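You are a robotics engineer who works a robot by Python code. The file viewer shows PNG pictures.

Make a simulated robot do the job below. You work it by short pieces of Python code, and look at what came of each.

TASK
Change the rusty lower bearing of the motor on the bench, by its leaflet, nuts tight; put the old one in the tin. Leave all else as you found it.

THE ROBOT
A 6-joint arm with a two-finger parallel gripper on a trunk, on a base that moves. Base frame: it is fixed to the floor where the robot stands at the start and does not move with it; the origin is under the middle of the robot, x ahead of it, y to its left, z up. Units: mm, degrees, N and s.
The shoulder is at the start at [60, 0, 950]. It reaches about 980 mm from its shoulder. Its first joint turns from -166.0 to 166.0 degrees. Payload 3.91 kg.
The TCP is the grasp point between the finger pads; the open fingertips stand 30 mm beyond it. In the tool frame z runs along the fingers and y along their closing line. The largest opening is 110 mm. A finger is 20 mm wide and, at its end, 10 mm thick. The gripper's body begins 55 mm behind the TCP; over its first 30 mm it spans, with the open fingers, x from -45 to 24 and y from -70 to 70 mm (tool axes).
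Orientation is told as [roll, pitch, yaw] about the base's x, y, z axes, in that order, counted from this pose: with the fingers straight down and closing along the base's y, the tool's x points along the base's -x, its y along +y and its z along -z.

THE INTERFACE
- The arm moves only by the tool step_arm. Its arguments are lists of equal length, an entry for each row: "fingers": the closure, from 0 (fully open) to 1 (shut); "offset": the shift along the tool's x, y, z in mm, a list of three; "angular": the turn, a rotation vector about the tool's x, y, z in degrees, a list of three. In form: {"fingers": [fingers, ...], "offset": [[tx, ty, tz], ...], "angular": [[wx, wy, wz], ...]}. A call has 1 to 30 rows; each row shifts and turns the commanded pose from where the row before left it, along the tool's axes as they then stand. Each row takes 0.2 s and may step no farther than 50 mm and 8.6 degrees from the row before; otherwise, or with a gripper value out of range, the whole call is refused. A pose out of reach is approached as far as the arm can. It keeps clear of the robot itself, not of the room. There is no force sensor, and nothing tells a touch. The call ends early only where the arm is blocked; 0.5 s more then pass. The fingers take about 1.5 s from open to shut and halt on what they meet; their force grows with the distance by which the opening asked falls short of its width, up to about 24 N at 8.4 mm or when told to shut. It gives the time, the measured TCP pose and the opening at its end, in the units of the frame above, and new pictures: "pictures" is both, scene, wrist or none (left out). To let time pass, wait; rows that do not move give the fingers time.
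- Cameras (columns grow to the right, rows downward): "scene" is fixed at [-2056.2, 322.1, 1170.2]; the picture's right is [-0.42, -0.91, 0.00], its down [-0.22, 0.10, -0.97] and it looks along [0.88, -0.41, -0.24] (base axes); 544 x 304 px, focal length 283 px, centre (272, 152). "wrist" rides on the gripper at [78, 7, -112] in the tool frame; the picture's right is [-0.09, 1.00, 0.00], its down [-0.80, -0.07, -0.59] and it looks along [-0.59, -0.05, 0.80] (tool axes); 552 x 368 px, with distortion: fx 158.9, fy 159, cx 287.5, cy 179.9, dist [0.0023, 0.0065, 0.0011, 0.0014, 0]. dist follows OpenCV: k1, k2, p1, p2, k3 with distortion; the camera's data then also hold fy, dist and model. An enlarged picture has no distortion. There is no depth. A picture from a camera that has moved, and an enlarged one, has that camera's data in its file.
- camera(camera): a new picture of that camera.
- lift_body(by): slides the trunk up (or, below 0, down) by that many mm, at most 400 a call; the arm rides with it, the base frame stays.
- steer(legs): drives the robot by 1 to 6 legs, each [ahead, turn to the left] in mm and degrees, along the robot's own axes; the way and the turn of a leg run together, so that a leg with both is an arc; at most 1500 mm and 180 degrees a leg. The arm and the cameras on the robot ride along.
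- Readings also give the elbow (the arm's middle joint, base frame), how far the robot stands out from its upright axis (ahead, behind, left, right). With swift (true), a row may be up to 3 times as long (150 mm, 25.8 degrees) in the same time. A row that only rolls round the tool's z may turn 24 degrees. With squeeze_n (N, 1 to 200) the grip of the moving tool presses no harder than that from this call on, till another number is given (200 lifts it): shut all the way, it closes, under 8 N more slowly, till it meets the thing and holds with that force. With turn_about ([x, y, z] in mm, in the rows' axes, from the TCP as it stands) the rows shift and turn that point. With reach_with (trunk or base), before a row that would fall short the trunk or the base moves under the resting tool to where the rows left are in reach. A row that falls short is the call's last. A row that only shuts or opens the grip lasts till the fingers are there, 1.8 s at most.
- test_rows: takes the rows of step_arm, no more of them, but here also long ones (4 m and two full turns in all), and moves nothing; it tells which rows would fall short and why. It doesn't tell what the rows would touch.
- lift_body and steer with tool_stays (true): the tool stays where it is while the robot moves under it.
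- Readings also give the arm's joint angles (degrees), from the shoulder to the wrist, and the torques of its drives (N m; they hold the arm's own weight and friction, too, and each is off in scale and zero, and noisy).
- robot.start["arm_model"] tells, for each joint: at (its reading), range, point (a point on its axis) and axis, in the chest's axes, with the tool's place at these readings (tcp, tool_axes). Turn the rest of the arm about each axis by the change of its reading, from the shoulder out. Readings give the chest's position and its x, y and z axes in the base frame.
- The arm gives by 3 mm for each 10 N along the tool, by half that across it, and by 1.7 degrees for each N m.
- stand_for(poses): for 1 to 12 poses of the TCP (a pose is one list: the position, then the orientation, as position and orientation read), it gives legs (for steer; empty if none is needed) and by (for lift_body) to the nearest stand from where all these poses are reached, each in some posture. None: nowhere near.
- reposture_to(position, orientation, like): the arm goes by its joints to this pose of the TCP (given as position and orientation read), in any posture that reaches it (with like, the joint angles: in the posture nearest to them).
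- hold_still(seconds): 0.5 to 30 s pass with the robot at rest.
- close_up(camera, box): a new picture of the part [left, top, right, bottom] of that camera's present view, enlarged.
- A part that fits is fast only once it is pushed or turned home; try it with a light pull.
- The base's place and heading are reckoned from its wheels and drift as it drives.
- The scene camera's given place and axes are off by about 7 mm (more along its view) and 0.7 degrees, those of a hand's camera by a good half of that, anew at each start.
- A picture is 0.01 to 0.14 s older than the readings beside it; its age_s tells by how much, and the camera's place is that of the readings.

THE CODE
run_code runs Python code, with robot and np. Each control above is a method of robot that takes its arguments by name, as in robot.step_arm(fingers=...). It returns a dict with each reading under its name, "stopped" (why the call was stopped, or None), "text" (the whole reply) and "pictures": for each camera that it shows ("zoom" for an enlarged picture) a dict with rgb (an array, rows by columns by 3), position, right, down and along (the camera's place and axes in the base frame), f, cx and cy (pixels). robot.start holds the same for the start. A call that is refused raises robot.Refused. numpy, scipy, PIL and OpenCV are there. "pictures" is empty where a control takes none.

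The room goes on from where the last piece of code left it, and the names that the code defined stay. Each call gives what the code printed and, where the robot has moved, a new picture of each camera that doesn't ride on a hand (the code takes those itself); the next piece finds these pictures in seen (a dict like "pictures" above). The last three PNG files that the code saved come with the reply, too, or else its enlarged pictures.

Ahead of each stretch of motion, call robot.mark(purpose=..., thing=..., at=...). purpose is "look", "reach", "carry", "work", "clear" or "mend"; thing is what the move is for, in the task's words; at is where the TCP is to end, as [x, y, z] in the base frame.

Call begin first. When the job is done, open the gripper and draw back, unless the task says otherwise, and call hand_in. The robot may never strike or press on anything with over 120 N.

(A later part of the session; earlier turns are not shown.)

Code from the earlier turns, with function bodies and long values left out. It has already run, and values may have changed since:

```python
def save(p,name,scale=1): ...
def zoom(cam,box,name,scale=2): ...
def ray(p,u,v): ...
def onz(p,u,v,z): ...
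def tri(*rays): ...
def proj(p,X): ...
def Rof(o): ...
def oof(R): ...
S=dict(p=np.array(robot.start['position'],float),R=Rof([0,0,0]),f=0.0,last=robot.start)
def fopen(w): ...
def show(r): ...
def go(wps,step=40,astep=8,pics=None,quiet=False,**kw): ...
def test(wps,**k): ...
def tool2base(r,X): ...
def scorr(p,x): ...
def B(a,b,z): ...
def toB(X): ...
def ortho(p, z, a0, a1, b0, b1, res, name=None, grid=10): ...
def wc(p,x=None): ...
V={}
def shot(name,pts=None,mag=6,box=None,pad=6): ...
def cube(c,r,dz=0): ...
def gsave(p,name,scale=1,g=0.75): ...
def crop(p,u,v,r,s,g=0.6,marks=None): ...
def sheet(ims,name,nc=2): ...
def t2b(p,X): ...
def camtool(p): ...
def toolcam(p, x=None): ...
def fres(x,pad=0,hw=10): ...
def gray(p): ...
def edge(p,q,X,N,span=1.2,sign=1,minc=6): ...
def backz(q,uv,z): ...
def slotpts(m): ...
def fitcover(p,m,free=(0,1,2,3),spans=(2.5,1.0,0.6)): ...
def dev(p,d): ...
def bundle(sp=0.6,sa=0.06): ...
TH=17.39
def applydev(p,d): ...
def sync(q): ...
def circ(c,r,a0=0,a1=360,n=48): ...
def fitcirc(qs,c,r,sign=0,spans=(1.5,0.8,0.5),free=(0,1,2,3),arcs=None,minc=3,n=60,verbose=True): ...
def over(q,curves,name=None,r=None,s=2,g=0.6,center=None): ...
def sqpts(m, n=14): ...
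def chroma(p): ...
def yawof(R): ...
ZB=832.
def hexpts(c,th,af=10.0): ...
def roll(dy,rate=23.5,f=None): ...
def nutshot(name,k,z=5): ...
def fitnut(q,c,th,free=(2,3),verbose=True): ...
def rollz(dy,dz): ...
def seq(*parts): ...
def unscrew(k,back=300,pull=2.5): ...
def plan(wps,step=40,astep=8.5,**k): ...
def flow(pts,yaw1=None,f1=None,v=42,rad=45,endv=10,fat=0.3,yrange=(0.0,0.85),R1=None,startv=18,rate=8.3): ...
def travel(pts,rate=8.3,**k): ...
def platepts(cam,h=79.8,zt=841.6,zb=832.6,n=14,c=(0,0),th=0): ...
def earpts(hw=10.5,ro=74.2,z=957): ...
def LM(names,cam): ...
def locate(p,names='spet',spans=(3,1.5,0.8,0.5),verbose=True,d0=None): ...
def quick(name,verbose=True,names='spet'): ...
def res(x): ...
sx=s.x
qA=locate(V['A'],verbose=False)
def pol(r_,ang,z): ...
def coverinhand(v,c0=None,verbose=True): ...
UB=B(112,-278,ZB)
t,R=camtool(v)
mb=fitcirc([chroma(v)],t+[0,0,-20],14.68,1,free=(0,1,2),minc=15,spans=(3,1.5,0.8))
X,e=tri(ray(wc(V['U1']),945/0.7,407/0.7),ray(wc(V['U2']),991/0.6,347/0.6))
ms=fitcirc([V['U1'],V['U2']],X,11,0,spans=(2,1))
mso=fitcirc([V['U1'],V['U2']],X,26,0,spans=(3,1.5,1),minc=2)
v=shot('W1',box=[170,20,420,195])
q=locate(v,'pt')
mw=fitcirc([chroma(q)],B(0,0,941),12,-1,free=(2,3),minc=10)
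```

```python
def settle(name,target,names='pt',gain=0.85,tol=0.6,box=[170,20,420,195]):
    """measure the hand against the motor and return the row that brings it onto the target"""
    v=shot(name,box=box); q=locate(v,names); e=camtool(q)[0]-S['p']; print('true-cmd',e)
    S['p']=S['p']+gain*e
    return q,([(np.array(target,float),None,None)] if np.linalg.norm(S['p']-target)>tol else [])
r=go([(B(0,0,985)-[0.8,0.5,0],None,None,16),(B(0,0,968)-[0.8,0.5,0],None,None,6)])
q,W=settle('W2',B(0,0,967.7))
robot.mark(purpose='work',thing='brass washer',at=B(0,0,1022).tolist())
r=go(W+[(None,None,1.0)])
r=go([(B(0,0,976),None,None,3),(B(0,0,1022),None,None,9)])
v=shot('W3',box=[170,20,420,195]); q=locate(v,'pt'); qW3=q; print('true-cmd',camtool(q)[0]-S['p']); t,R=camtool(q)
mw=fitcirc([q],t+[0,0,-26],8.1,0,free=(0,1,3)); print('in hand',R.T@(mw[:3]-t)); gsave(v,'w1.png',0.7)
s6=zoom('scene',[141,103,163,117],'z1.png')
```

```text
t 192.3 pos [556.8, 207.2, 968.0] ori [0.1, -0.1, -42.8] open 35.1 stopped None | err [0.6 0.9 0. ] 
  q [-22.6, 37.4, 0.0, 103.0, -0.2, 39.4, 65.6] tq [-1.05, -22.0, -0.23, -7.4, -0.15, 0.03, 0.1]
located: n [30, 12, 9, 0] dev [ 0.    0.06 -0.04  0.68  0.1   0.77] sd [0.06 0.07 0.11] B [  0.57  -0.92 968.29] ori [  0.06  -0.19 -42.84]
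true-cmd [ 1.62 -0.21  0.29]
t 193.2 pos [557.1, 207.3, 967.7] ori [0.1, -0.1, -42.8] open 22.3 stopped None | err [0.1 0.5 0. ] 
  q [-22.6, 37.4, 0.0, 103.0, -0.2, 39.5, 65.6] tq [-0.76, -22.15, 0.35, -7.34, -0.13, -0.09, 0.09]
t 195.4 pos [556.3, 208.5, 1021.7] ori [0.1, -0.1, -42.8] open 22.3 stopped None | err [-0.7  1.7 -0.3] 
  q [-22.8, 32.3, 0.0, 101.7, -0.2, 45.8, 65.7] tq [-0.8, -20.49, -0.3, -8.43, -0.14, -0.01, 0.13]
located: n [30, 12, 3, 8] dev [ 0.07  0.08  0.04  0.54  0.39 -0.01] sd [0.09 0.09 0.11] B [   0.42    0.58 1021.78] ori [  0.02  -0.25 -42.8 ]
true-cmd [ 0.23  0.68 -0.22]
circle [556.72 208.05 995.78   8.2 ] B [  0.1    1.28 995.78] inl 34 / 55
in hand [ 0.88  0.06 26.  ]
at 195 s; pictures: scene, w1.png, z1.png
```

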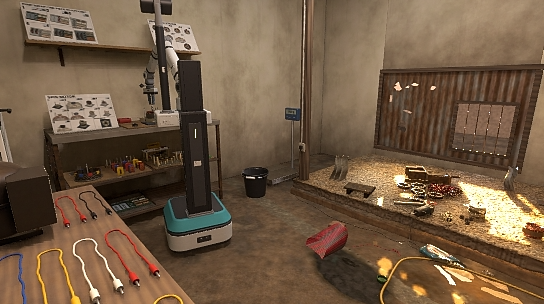

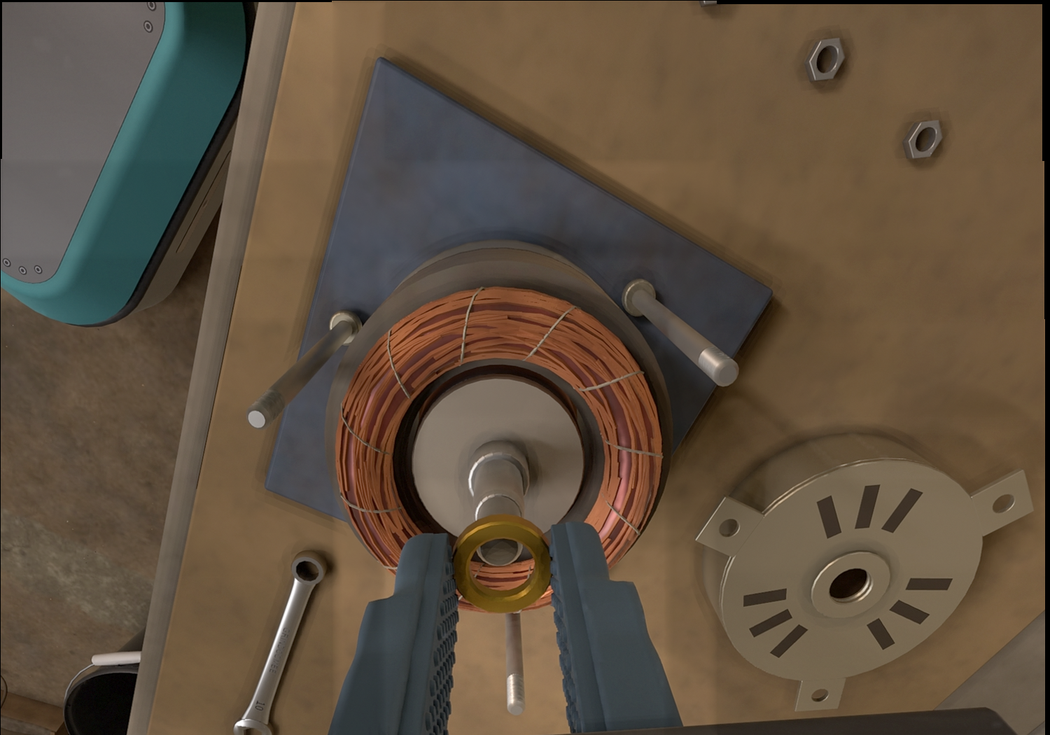

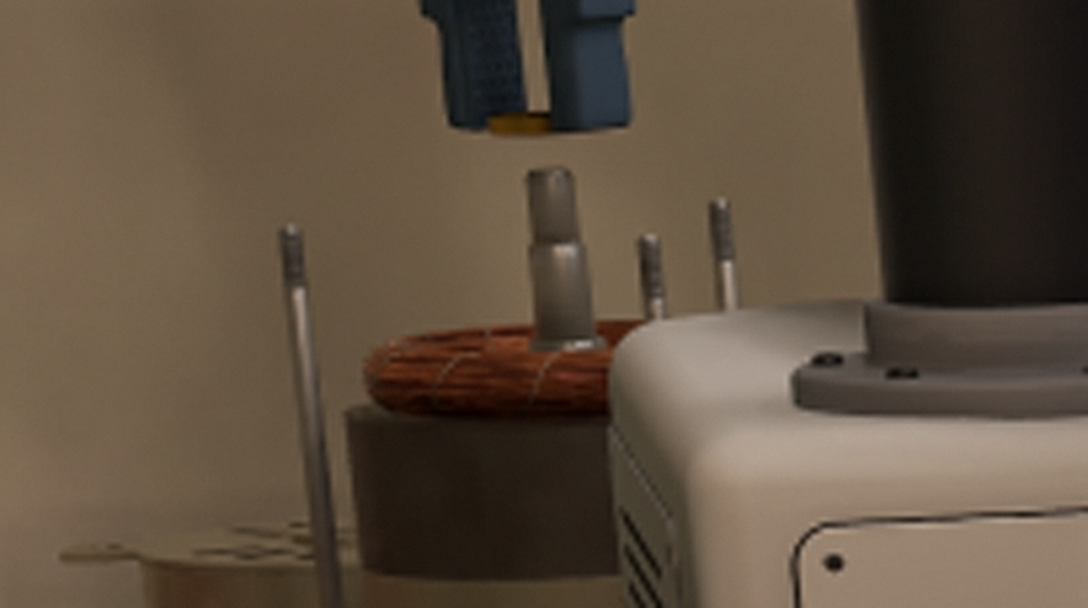

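```python
WS=B(55,-185,ZB)
robot.mark(purpose='carry',thing='brass washer',at=(WS+[0,0,31]).tolist())
r=travel([WS+[0,0,195],WS+[0,0,37]],rad=55)
r=go([(WS+[0,0,30.7],None,None,3)])
robot.mark(purpose='clear',thing='brass washer',at=(WS+[0,0,100]).tolist())
r=go([(None,None,fopen(33))])
v=shot('W4',box=[200,60,400,195]); t,R=camtool(v); mw=fitcirc([v],t+[0,0,-26],8.2,0,free=(0,1)); print('in hand',R.T@(mw[:3]-t)); WSm=mw.copy()
im=over(v,[circ(mw[:3],mw[3])[0]],r=130,s=3)
robot.mark(purpose='reach',thing='rotor',at=B(0,0,970).tolist())
r=travel([WS+[0,0,205],B(0,0,1045),B(0,0,1012)],f1=fopen(28),fat=0.3)
r=go([(B(0,0,985),None,None,14),(B(0,0,970),None,None,6)])
q,W=settle('RO1',B(0,0,970)); gsave(q,'w1.png',0.7); im.save('c1.png')
```

```text
t 198.1 pos [662.2, 45.8, 869.5] ori [0.1, -0.1, -42.8] open 22.3 stopped None | err [-2.58 -0.89  0.5 ] 
  q [-4.4, 54.1, 0.0, 87.9, -0.1, 37.8, 47.3] tq [-0.69, -26.33, 0.02, -7.16, -0.11, -0.06, 0.08]
t 198.9 pos [662.6, 46.4, 864.3] ori [0.1, 0.0, -42.8] open 22.3 stopped None | err [-2.18 -0.29  1.6 ] 
  q [-4.4, 54.8, 0.0, 87.6, -0.1, 37.4, 47.3] tq [-0.7, -26.13, 0.23, -7.47, -0.16, -0.12, 0.15]
t 199.7 pos [664.2, 46.8, 863.9] ori [0.1, -0.1, -42.8] open 33.1 stopped None | err [-0.58  0.11  1.2 ] 
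  q [-4.4, 54.8, 0.0, 87.6, -0.1, 37.5, 47.3] tq [-0.56, -26.14, -0.17, -7.3, -0.11, -0.06, 0.08]
circle [663.52  48.04 837.17   8.2 ] B [  54.2  -183.33  837.17] inl 33 / 49
in hand [ 1.67  0.15 25.99]
t 202.7 pos [556.8, 206.9, 1012.5] ori [0.1, 0.0, -42.8] open 28.3 stopped None | err [-0.2  0.1  0.5] 
  q [-22.6, 33.1, 0.0, 102.0, 0.1, 44.9, 65.3] tq [-0.67, -20.52, 0.02, -7.73, -0.09, -0.11, 0.11]
t 204.0 pos [556.7, 205.2, 969.6] ori [0.1, 0.0, -42.8] open 28.3 stopped None | err [-0.3 -1.6 -0.4] 
  q [-22.5, 37.1, 0.0, 103.1, 0.1, 39.8, 65.2] tq [-0.58, -21.98, 0.07, -7.98, -0.11, -0.18, 0.12]
located: n [32, 12, 9, 0] dev [ 0.02  0.04 -0.04  0.23 -0.45  0.79] sd [0.06 0.07 0.11] B [ -0.27  -1.84 970.21] ori [ -0.04   0.03 -42.83]
true-cmd [ 0.29 -1.84  0.21]
at 204 s; pictures: scene, w1.png, c1.png
```

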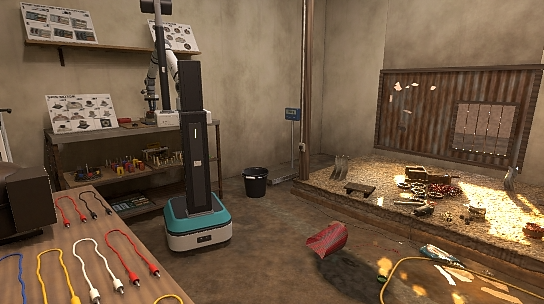

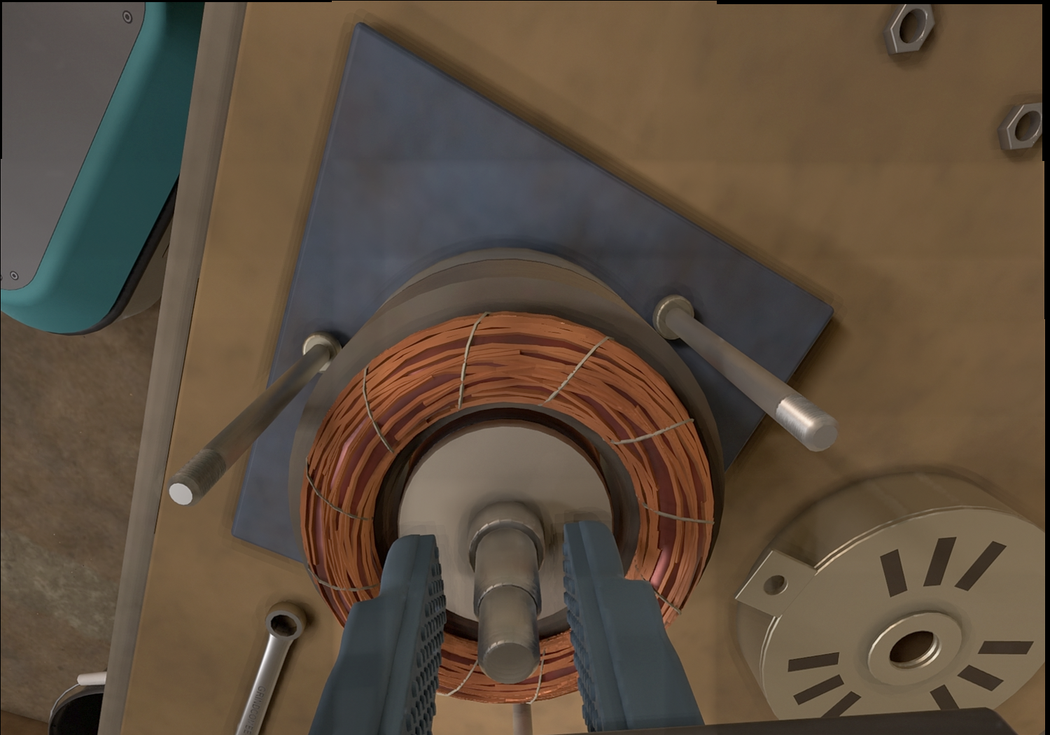

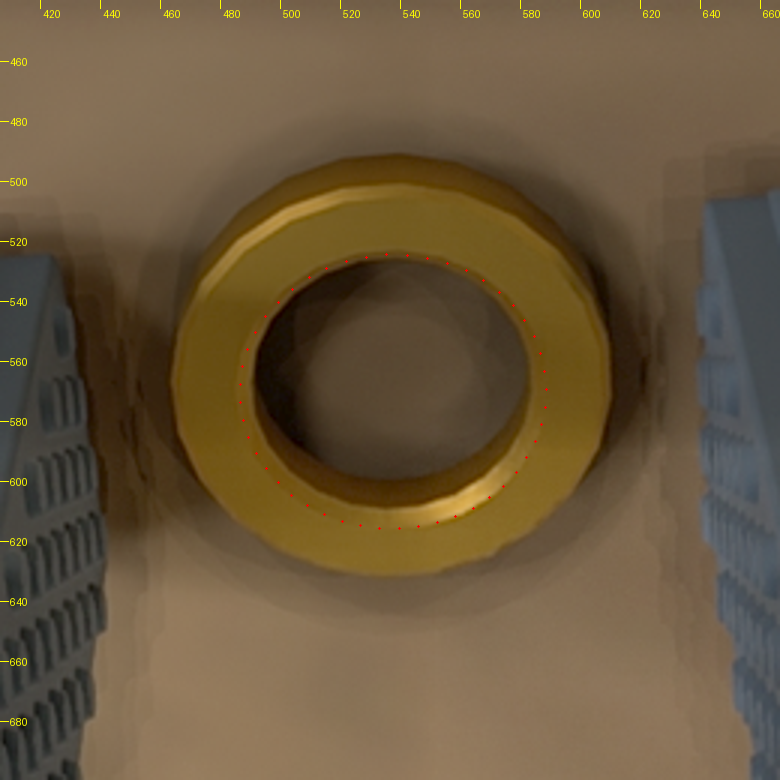

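```python
robot.mark(purpose='work',thing='rotor',at=B(0,0,1110).tolist())
r=go(W+[(None,None,1.0)])
r=go([(B(0,0,978),None,None,2),(B(0,0,990),None,None,4)])
v=shot('RO2',box=[170,20,420,195]); q=locate(v,'pt'); print('true-cmd',camtool(q)[0]-S['p']); t,R=camtool(q)
def rotorinhand(q):
    t,R=camtool(q)
    m1=fitcirc([q],t+[0,0,11.7],4.83,0,free=(0,1),verbose=False); m2=fitcirc([q],t+[0,0,-43.7],26.8,-1,free=(0,1,2),verbose=False,spans=(2,1,0.6))
    print('shaft top',R.T@(m1[:3]-t),'body top',R.T@(m2[:3]-t)); return m1,m2
m1,m2=rotorinhand(q); over(q,[circ(m[:3],m[3])[0] for m in(m1,m2)],'c1.png',r=260,s=2)
s6=zoom('scene',[141,100,163,117],'z1.png')
```

```text
t 204.9 pos [555.8, 207.1, 970.0] ori [0.1, 0.0, -42.8] open 14.6 stopped None | err [-1.2  0.3  0. ] 
  q [-22.7, 37.1, 0.0, 103.0, 0.0, 39.8, 65.5] tq [-0.88, -22.08, -0.24, -7.74, -0.06, -0.14, 0.08]
t 206.6 pos [556.1, 208.5, 989.9] ori [0.1, 0.1, -42.8] open 14.6 stopped None | err [-0.9  1.7 -0.1] 
  q [-22.8, 35.2, 0.0, 102.7, 0.1, 42.1, 65.6] tq [-0.43, -25.12, 0.0, -10.13, -0.16, -0.07, 0.03]
located: n [30, 12, 6, 0] dev [0.01 0.07 0.05 0.32 0.36 0.62] sd [0.07 0.1  0.13] B [  0.32   1.48 989.77] ori [ -0.03   0.02 -42.84]
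true-cmd [-0.14  1.5  -0.23]
shaft top [  0.22   0.21 -11.7 ] body top [-0.01  0.02 42.9 ]
at 207 s; pictures: scene, c1.png, z1.png
```

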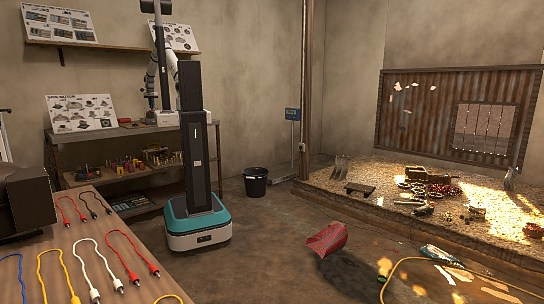

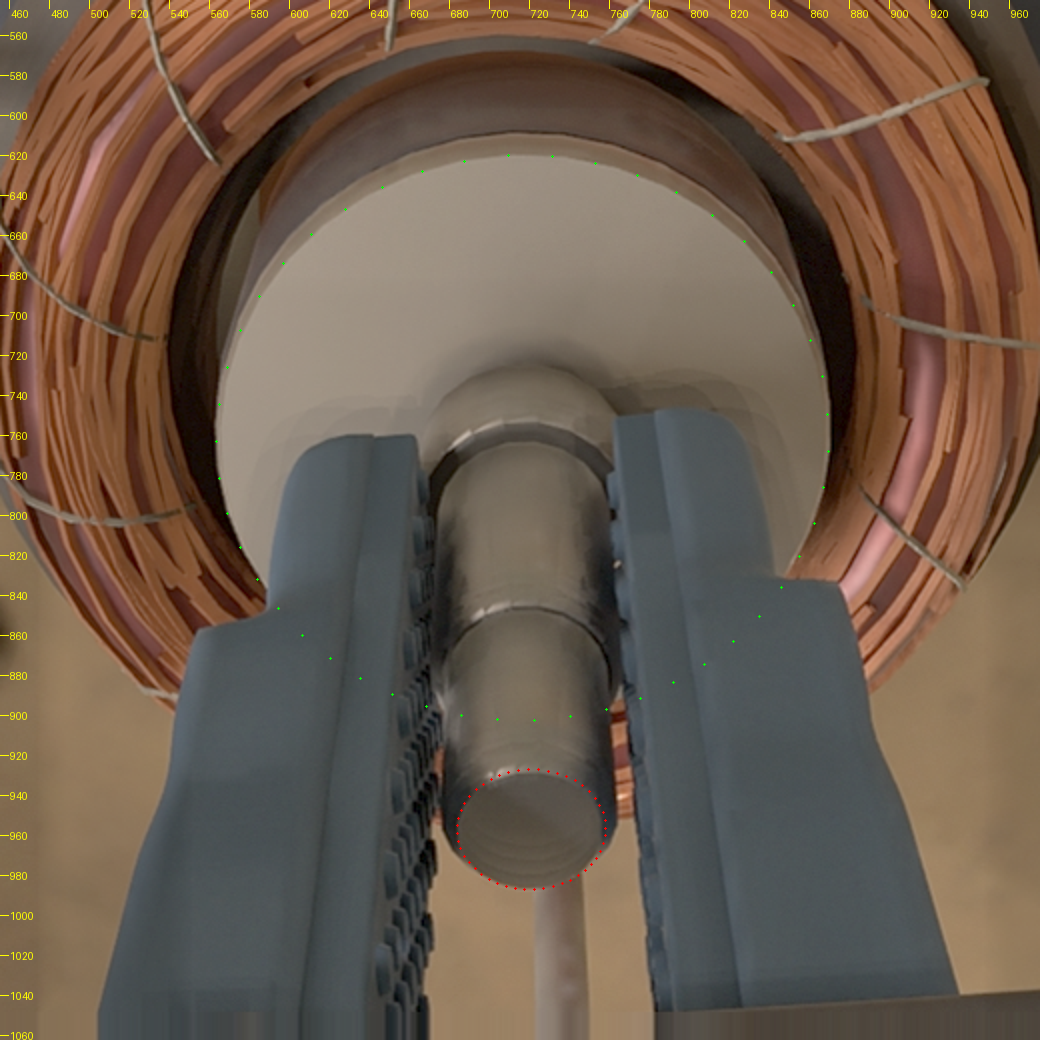

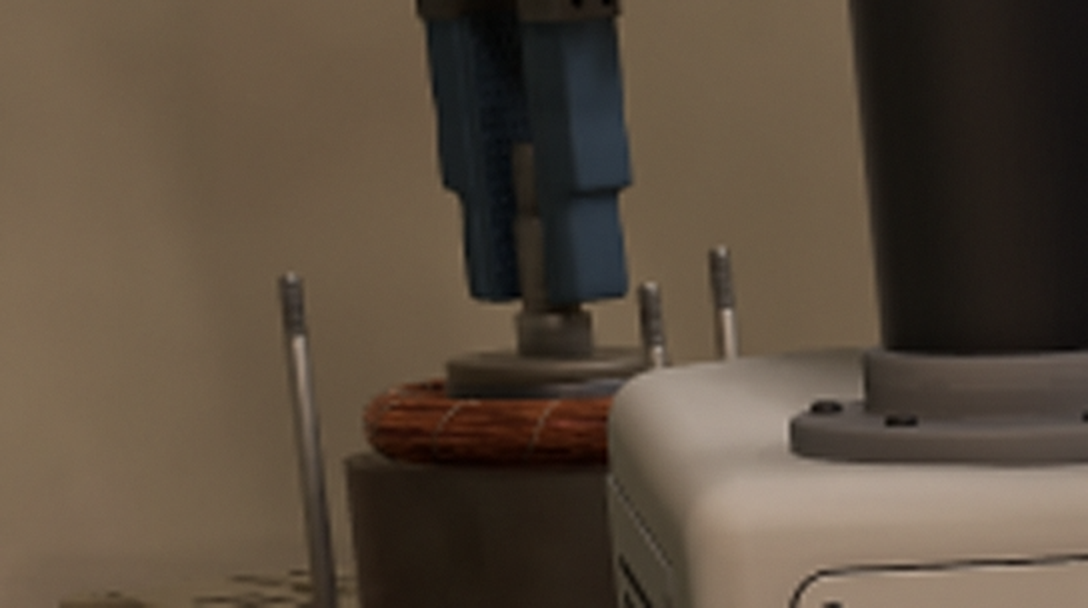

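```python
S['p']=S['p']+[0,0.8,0]
r=go([(B(0,0,1000),None,None,10),(B(0,0,1075),None,None,15),(B(0,0,1112),None,None,20)])
v=shot('RO3',box=[170,20,420,195]); q=locate(v,'pt'); qRO3=q; print('true-cmd',camtool(q)[0]-S['p']); m1,m2=rotorinhand(q); gsave(v,'w1.png',0.7)
s9=zoom('scene',[137,88,167,112],'z1.png'); c9=scorr(s9,sx)
print(proj(c9,[B(0,0,z) for z in(1082,1040,1020,1000,980)])*2)
```

```text
t 209.6 pos [556.3, 209.1, 1110.7] ori [0.1, 0.1, -42.8] open 14.6 stopped None | err [-0.7  2.3 -1.3] 
  q [-22.8, 25.3, 0.0, 97.5, 0.1, 57.2, 65.5] tq [-0.79, -24.01, 0.42, -12.01, -0.12, -0.02, 0.09]
located: n [32, 12, 4, 0] dev [ 0.05  0.06 -0.01  0.62 -0.2  -1.4 ] sd [0.15 0.17 0.23] B [  -0.62    0.94 1109.89] ori [ -0.03   0.01 -42.84]
true-cmd [-0.87  0.71 -2.11]
shaft top [  0.31   0.02 -11.7 ] body top [ 0.88  0.12 45.62]
[[516.93 140.94]
 [530.46 270.26]
 [536.87 331.46]
 [543.24 392.41]
 [549.6  453.12]]
at 210 s; pictures: scene, w1.png, z1.png
```

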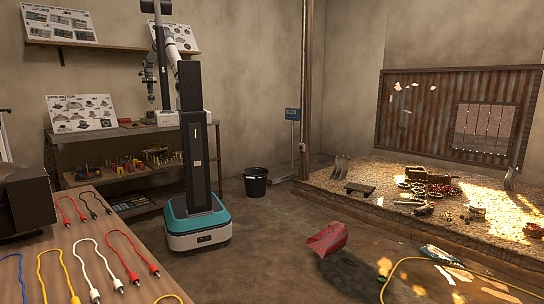

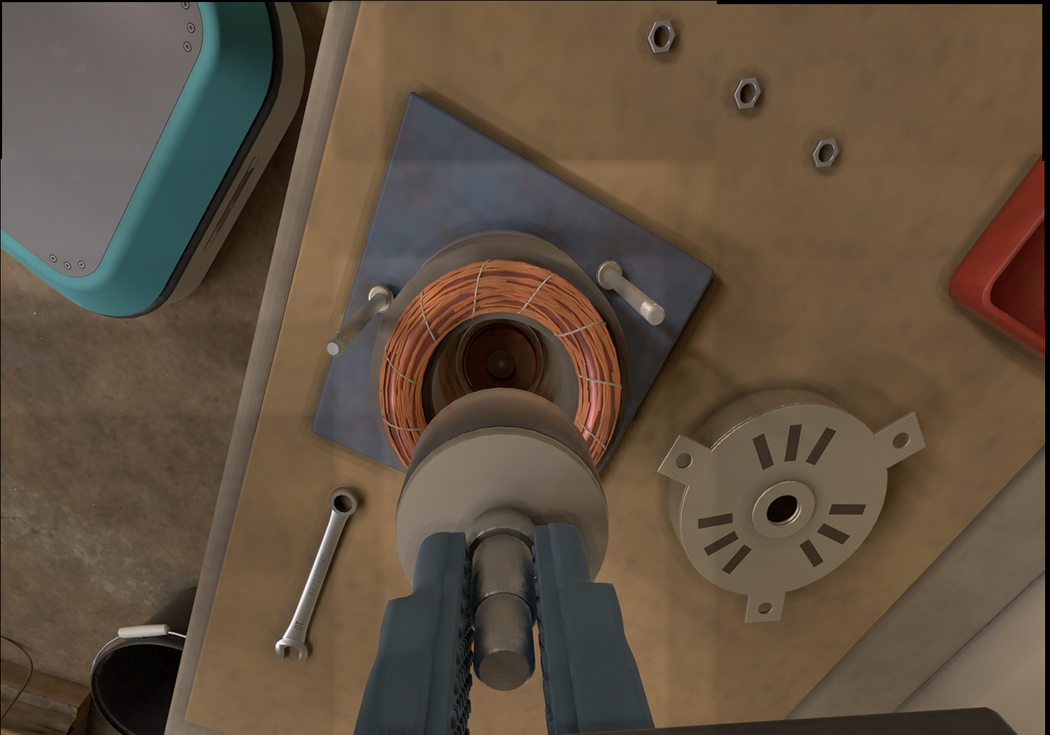

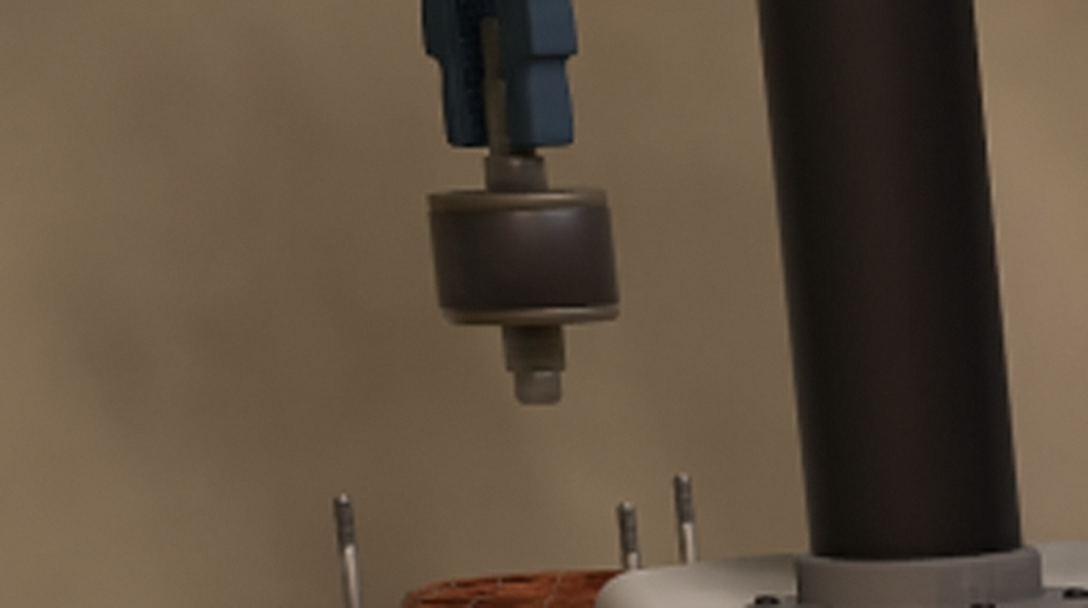

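```python
robot.mark(purpose='carry',thing='rotor',at=[899,-4,944])
r=robot.steer(legs=[[125,0]]); S['last']=r; print(r['text'])
```

```text
clock: 211.3
position: [681.4, 206.6, 1110.8]
orientation: [0.0, 0.1, -42.8]
opening: 14.6
joint angles: [-22.8, 25.3, 0.0, 97.5, 0.0, 57.2, 65.5]
joint torques: [-0.61, -24.13, -0.06, -12.38, -0.07, 0.06, 0.1]
elbow: [375.4, 78.3, 1485.7]
trunk travel left (down, up): [-564.0, 46.0]
robot x, y, heading: [124.3, 1.8, 0.0]
stands out: [612.0, 260.0, 292.0, 263.0]
chest position: [127.3, -0.1, 1139.0]
chest axes: [[1.0, -0.001, -0.0013], [0.001, 1.0, -0.0003], [0.0013, 0.0003, 1.0]]
at 211 s; pictures: scene
```

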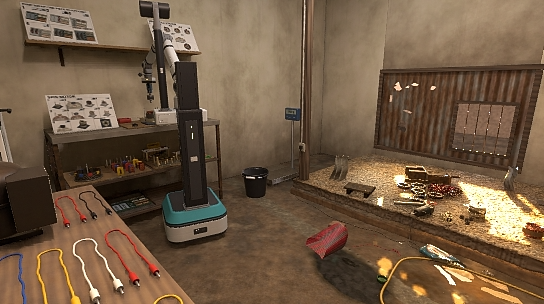

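```python
S['p']=S['p']+[125,0,0]
v=shot('RO4',box=[100,20,420,195]); q=locate(v,'pt',spans=(5,3,1.5,0.8,0.5)); print('true-cmd',camtool(q)[0]-S['p']); gsave(v,'w1.png',0.6)
m1,m2=rotorinhand(q)
test([([899,-4,1010],None,None),([899,-4,940],None,None)])
```

```text
located: n [19, 9, 0, 12] dev [ 0.02  0.06 -0.03 -0.55 -0.1   0.99] sd [0.16 0.18 0.28] B [ 118.76  -36.4  1109.58] ori [ -0.05   0.06 -42.82]
true-cmd [-0.79  0.76 -2.42]
shaft top [  0.32   0.17 -11.7 ] body top [ 1.74  0.09 42.39]
every row is in reach
at 211 s; pictures: scene, w1.png
```

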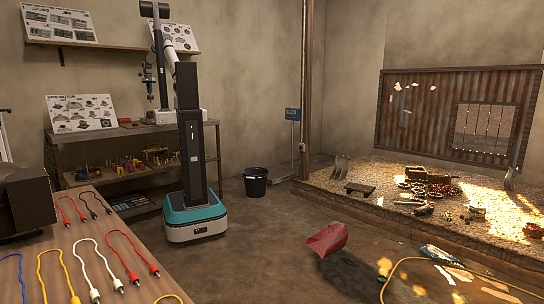

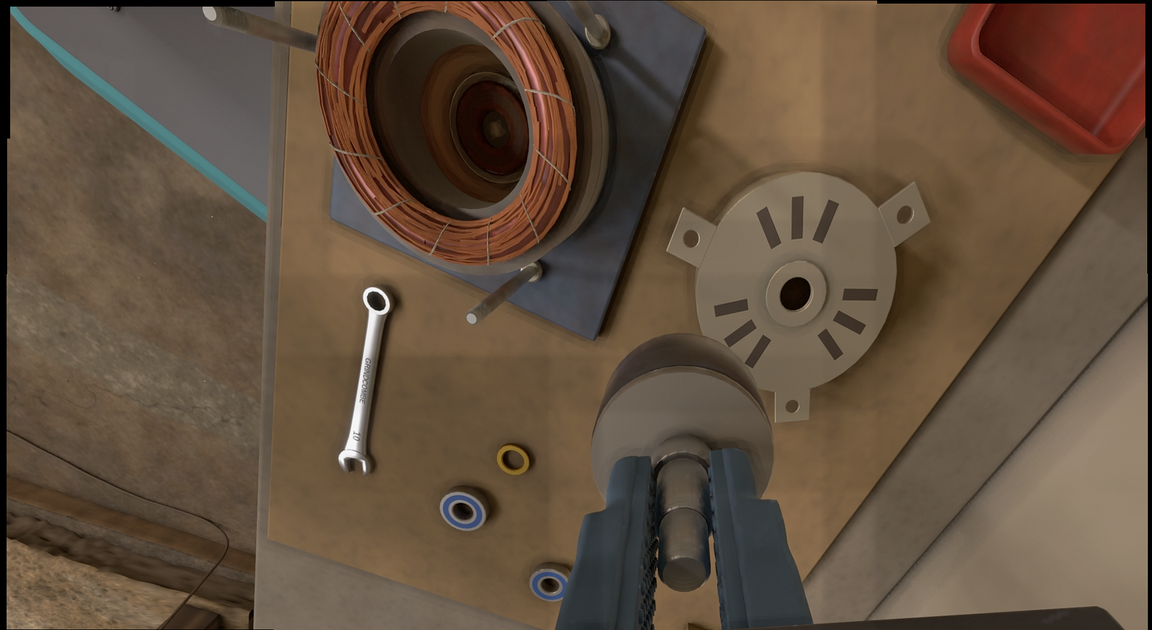

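```python
ST=np.array([899.8,-3.2,856.])
r=travel([ST+[0,0,240],ST+[0,0,208]],v=32,startv=10,endv=8)
v=shot('RO5',box=[200,40,400,195]); qS=v; t,R=camtool(v); print('tcp',t)
ms=fitcirc([v],ST,10.5,0,free=(0,1),spans=(3,1.5,0.8)); mso=fitcirc([v],ST,23.5,0,free=(0,1,3),spans=(3,1.5,0.8),minc=2)
over(v,[circ(m[:3],m[3])[0] for m in(ms,mso)],'c1.png',r=150,s=3)
ims=[]
for n in('RO2','RO3','RO5'):
    p=V[n]; tc=toolcam(p); cur=[circ([0,0,z],r_,n=60)[0] for z,r_ in((-11.7,4.83),(44,26.8),(49.5,27.5),(82,27.5))]
    P=[proj(tc,c) for c in cur]; ims.append(crop(p,*proj(tc,[0,0,38])[0],230,2,marks=np.concatenate(P)[::2]))
sheet(ims[::2],'c2.png',2)
```

```text
t 214.5 pos [899.5, -2.6, 1061.2] ori [0.1, 0.1, -42.8] open 14.6 stopped None | err [-0.3  0.6 -2.8] 
  q [0.2, 54.5, 0.0, 52.7, 0.0, 72.8, 42.6] tq [-0.85, -34.31, 0.12, -12.74, -0.09, -0.1, 0.14]
tcp [ 899.75   -3.91 1060.69]
circle [899.94  -3.14 856.    10.5 ] B [ 264.52 -302.84  856.  ] inl 30 / 37
circle [899.9   -3.12 856.    23.93] B [ 264.49 -302.81  856.  ] inl 30 / 46
at 214 s; pictures: scene, c1.png, c2.png
```

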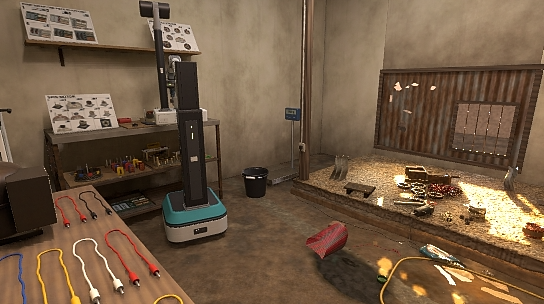

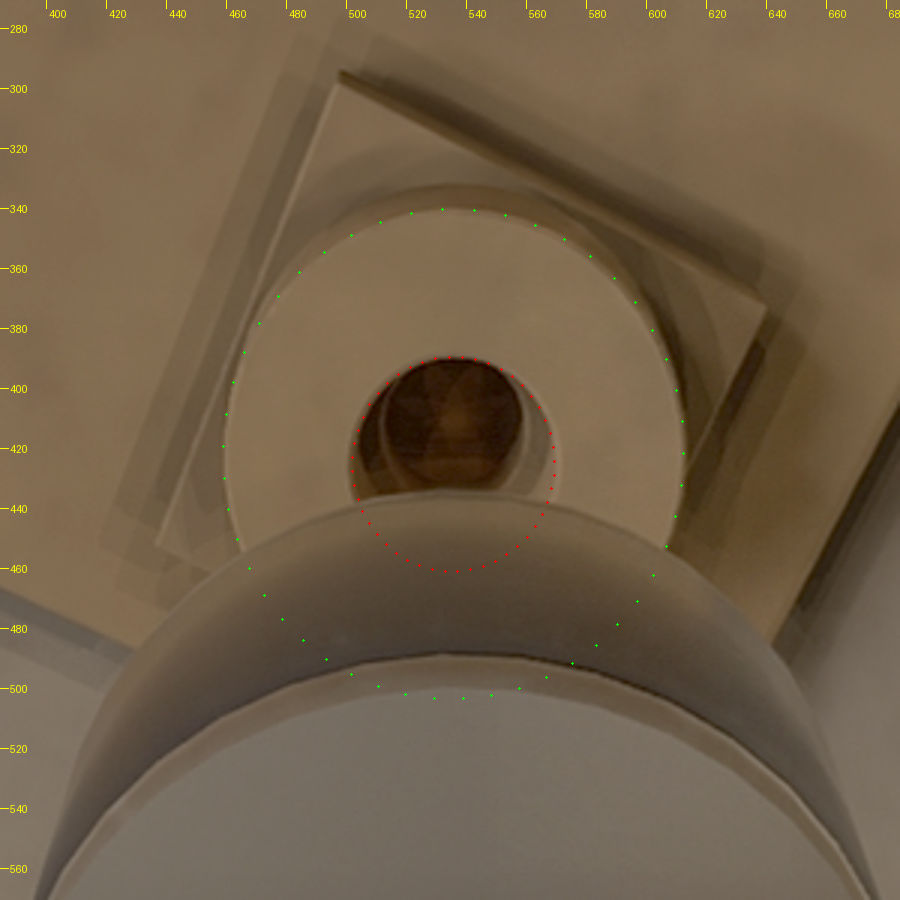

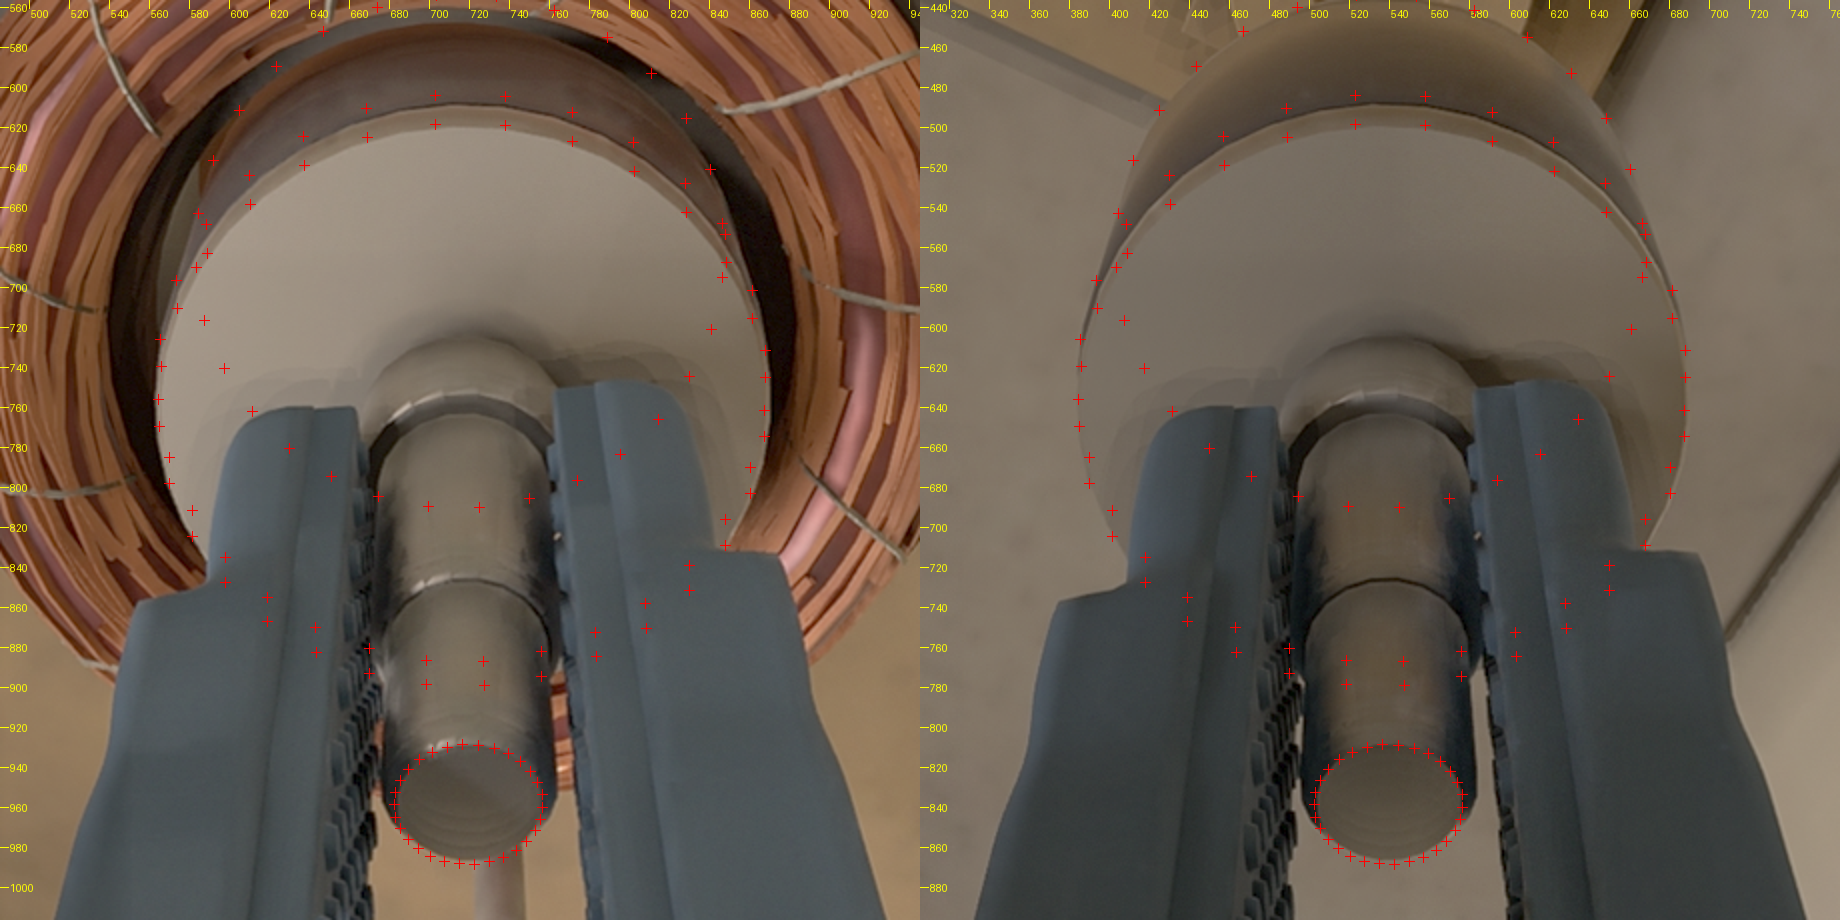

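```python
r=go([(ST+[0,0,150],None,None,25),(ST+[0,0,122],None,None,10)])
v=shot('RO6',box=[200,40,400,195]); t,R=camtool(v)
mso=fitcirc([v],ST,23.9,0,free=(0,1),spans=(3,1.5,0.8),minc=2,arcs=[(85,190)]); print('stand in hand',R.T@(mso[:3]-t),'tcp-cmd',t-S['p'])
over(v,[circ(m[:3],m[3])[0] for m in(mso,)],'c1.png',r=150,s=3);
```

```text
t 216.2 pos [898.3, -3.2, 974.6] ori [0.1, 0.1, -42.8] open 14.6 stopped None | err [-1.5  0.  -3.4] 
  q [0.2, 59.2, 0.0, 57.1, 0.0, 63.7, 42.6] tq [-0.64, -35.36, -0.08, -12.3, -0.12, -0.07, 0.08]
circle [900.08  -1.81 856.    23.9 ] B [ 265.05 -301.61  856.  ] inl 50 / 60
stand in hand [ -0.36   1.65 118.25] tcp-cmd [-0.92  0.5  -3.75]
at 216 s; pictures: scene, c1.png
```

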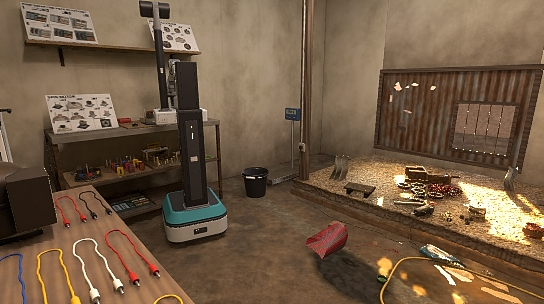

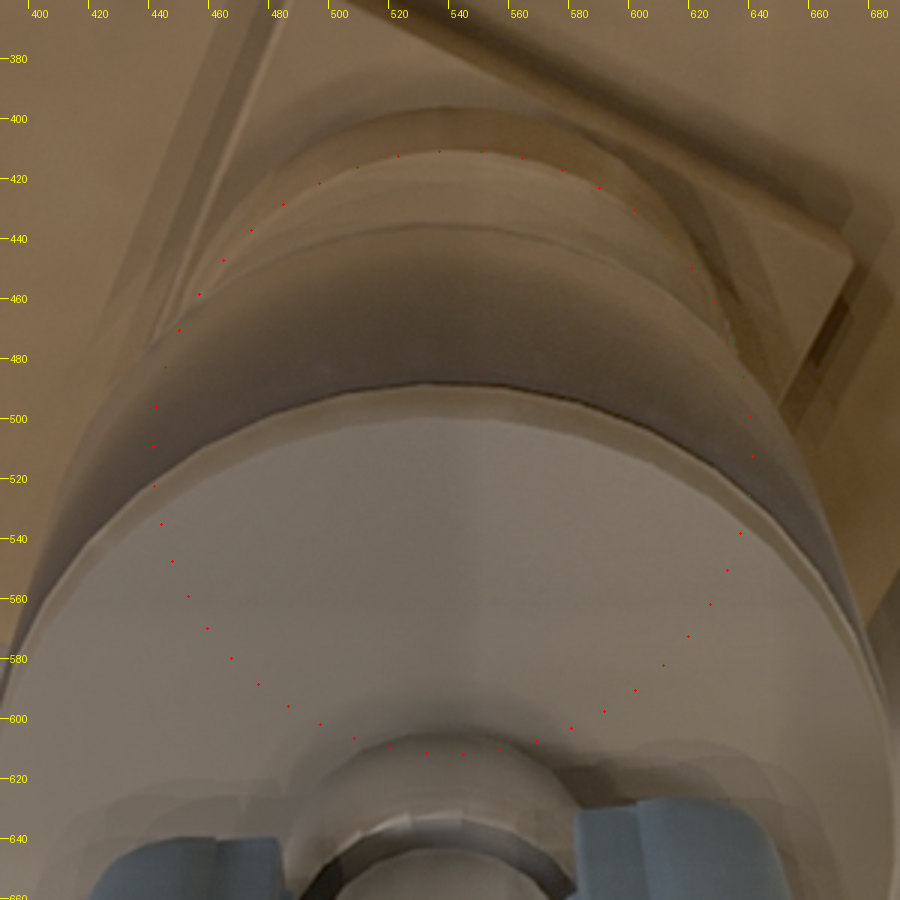

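```python
p1=S['p']+S['R']@np.array([-0.3,1.3,0])
r=go([(p1+[0,0,-4],None,None,4),(p1+[0,0,-20],None,None,4)])
assert r['position'][2]-S['p'][2]<-1.0
r=go([(p1+[0,0,-33],None,None,3)])
v=shot('RO7',box=[200,40,400,195]); gsave(v,'w1.png',0.7); print(camtool(v)[0])
```

```text
t 217.6 pos [900.3, -3.9, 961.7] ori [0.4, -0.1, -42.8] open 14.6 stopped None | err [-0.6  -1.45  3.7 ] 
  q [0.3, 60.4, 0.0, 57.1, 0.2, 62.2, 42.3] tq [-0.17, -26.4, 0.15, -8.55, -0.55, 0.22, 0.13]
Traceback (most recent call last):
  File "code67", line 4, in <module>
    assert r['position'][2]-S['p'][2]<-1.0
           ^^^^^^^^^^^^^^^^^^^^^^^^^^^^^^^
AssertionError
at 218 s; pictures: scene
```

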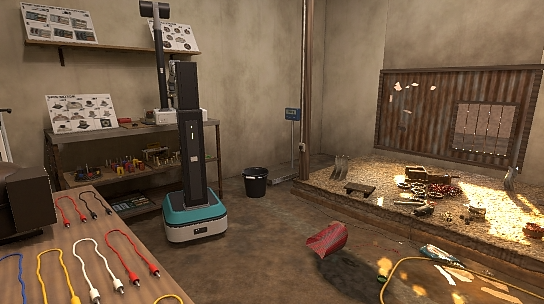

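```python
v=shot('RO7',box=[200,40,400,195]); t,R=camtool(v); print(t,oof(R))
cur=[circ(ST+[0,0,0],23.9)[0],circ(ST+[0,0,-16],23.9)[0]]
ims=[]
for n in('RO5','RO6','RO7'):
    p=V[n]; ims.append(crop(p,540,420,170,2,g=0.5))
sheet(ims,'c1.png',3)
s7=zoom('scene',[160,104,184,122],'z1.png')
```

```text
[901.04  -4.19 961.24] [  0.36  -0.21 -42.91]
at 218 s; pictures: z1.png
```

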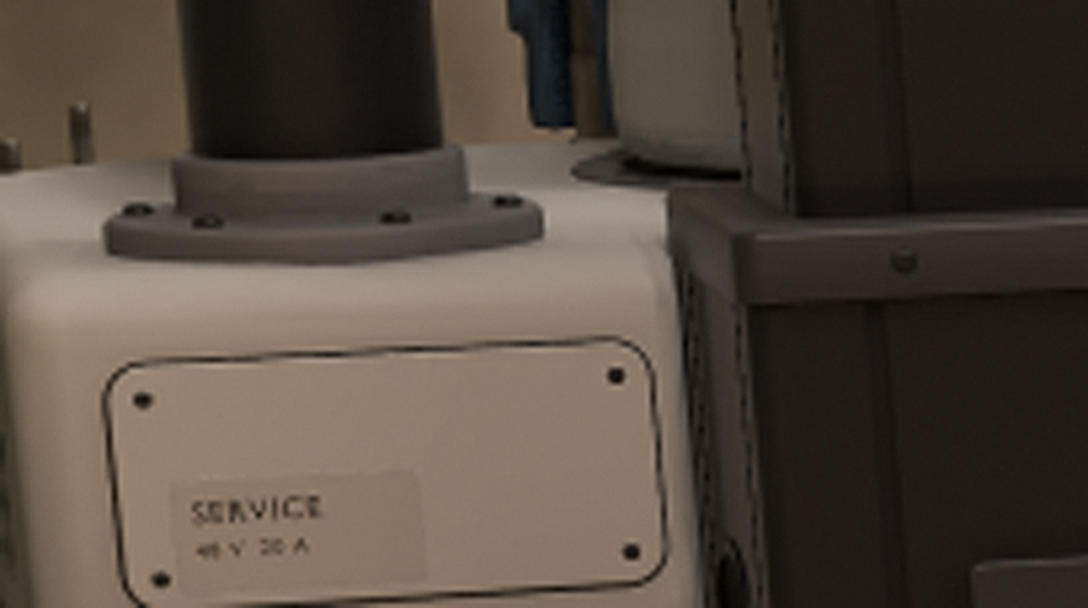

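View /workdir/runs/start0/c1.png

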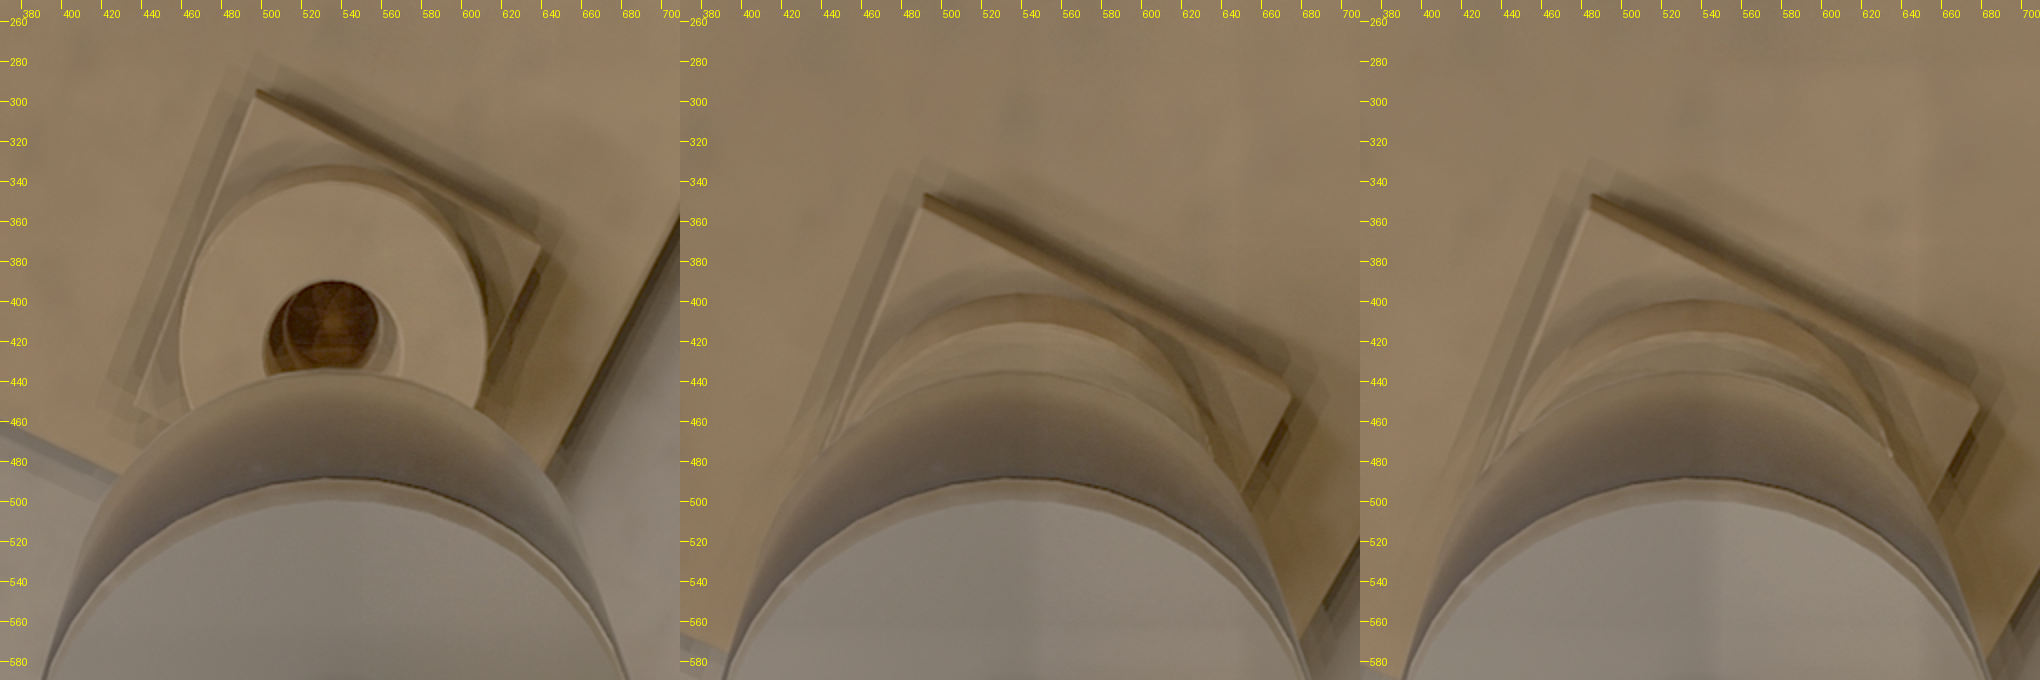

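```python
for n in('RO5','RO6','RO7'):
    p=V[n]; t,R=camtool(p)
    for z in(856,858):
        m=fitcirc([p],[900,-3,z],24.0,0,free=(0,1),spans=(3,1.5,0.8),minc=2,arcs=[(85,190)] if n!='RO5' else [(30,240)],verbose=False); print(n,z,m[:3],'in hand',R.T@(m[:3]-t))
# corners of the square foot
for pts in([(498,298),(491,352),(485,353)],[(640,373),(675,449),(679,453)]):
    print(tri(*[ray(wc(V[n]),*uv) for n,uv in zip(('RO5','RO6','RO7'),pts)]))
print(tri(ray(wc(V['U1']),1254,482),ray(wc(V['RO5']),498,298),ray(wc(V['RO6']),491,352)),tri(ray(wc(V['U1']),1439,466),ray(wc(V['RO5']),640,373),ray(wc(V['RO6']),675,449)))
sheet([crop(V['RO5'],535,425,60,7,g=0.45),crop(V['U1'],1350,580,60,7,g=0.45)],'c1.png')
```

```text
RO5 856 [899.96  -3.14 856.  ] in hand [  0.31   0.93 204.68]
RO5 858 [899.75  -2.93 858.  ] in hand [  0.6    0.95 202.68]
RO6 856 [900.14  -1.89 856.  ] in hand [ -0.47   1.63 118.25]
RO6 858 [899.83  -1.62 858.  ] in hand [ -0.05   1.62 116.25]
RO7 856 [901.33  -2.16 856.  ] in hand [  1.56   1.02 105.24]
RO7 858 [901.02  -1.84 858.  ] in hand [  1.99   1.06 103.24]
(array([870.36,  12.79, 828.62]), [0.7, 0.5, 0.9])
(array([914.97,  29.25, 847.41]), [0.6, 0.5, 0.6])
(array([869.21,  13.55, 838.54]), [0.9, 0.1, 1.0]) (array([916.92,  28.01, 838.28]), [0.7, 0.2, 0.8])
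at 218 s; pictures: c1.png
```

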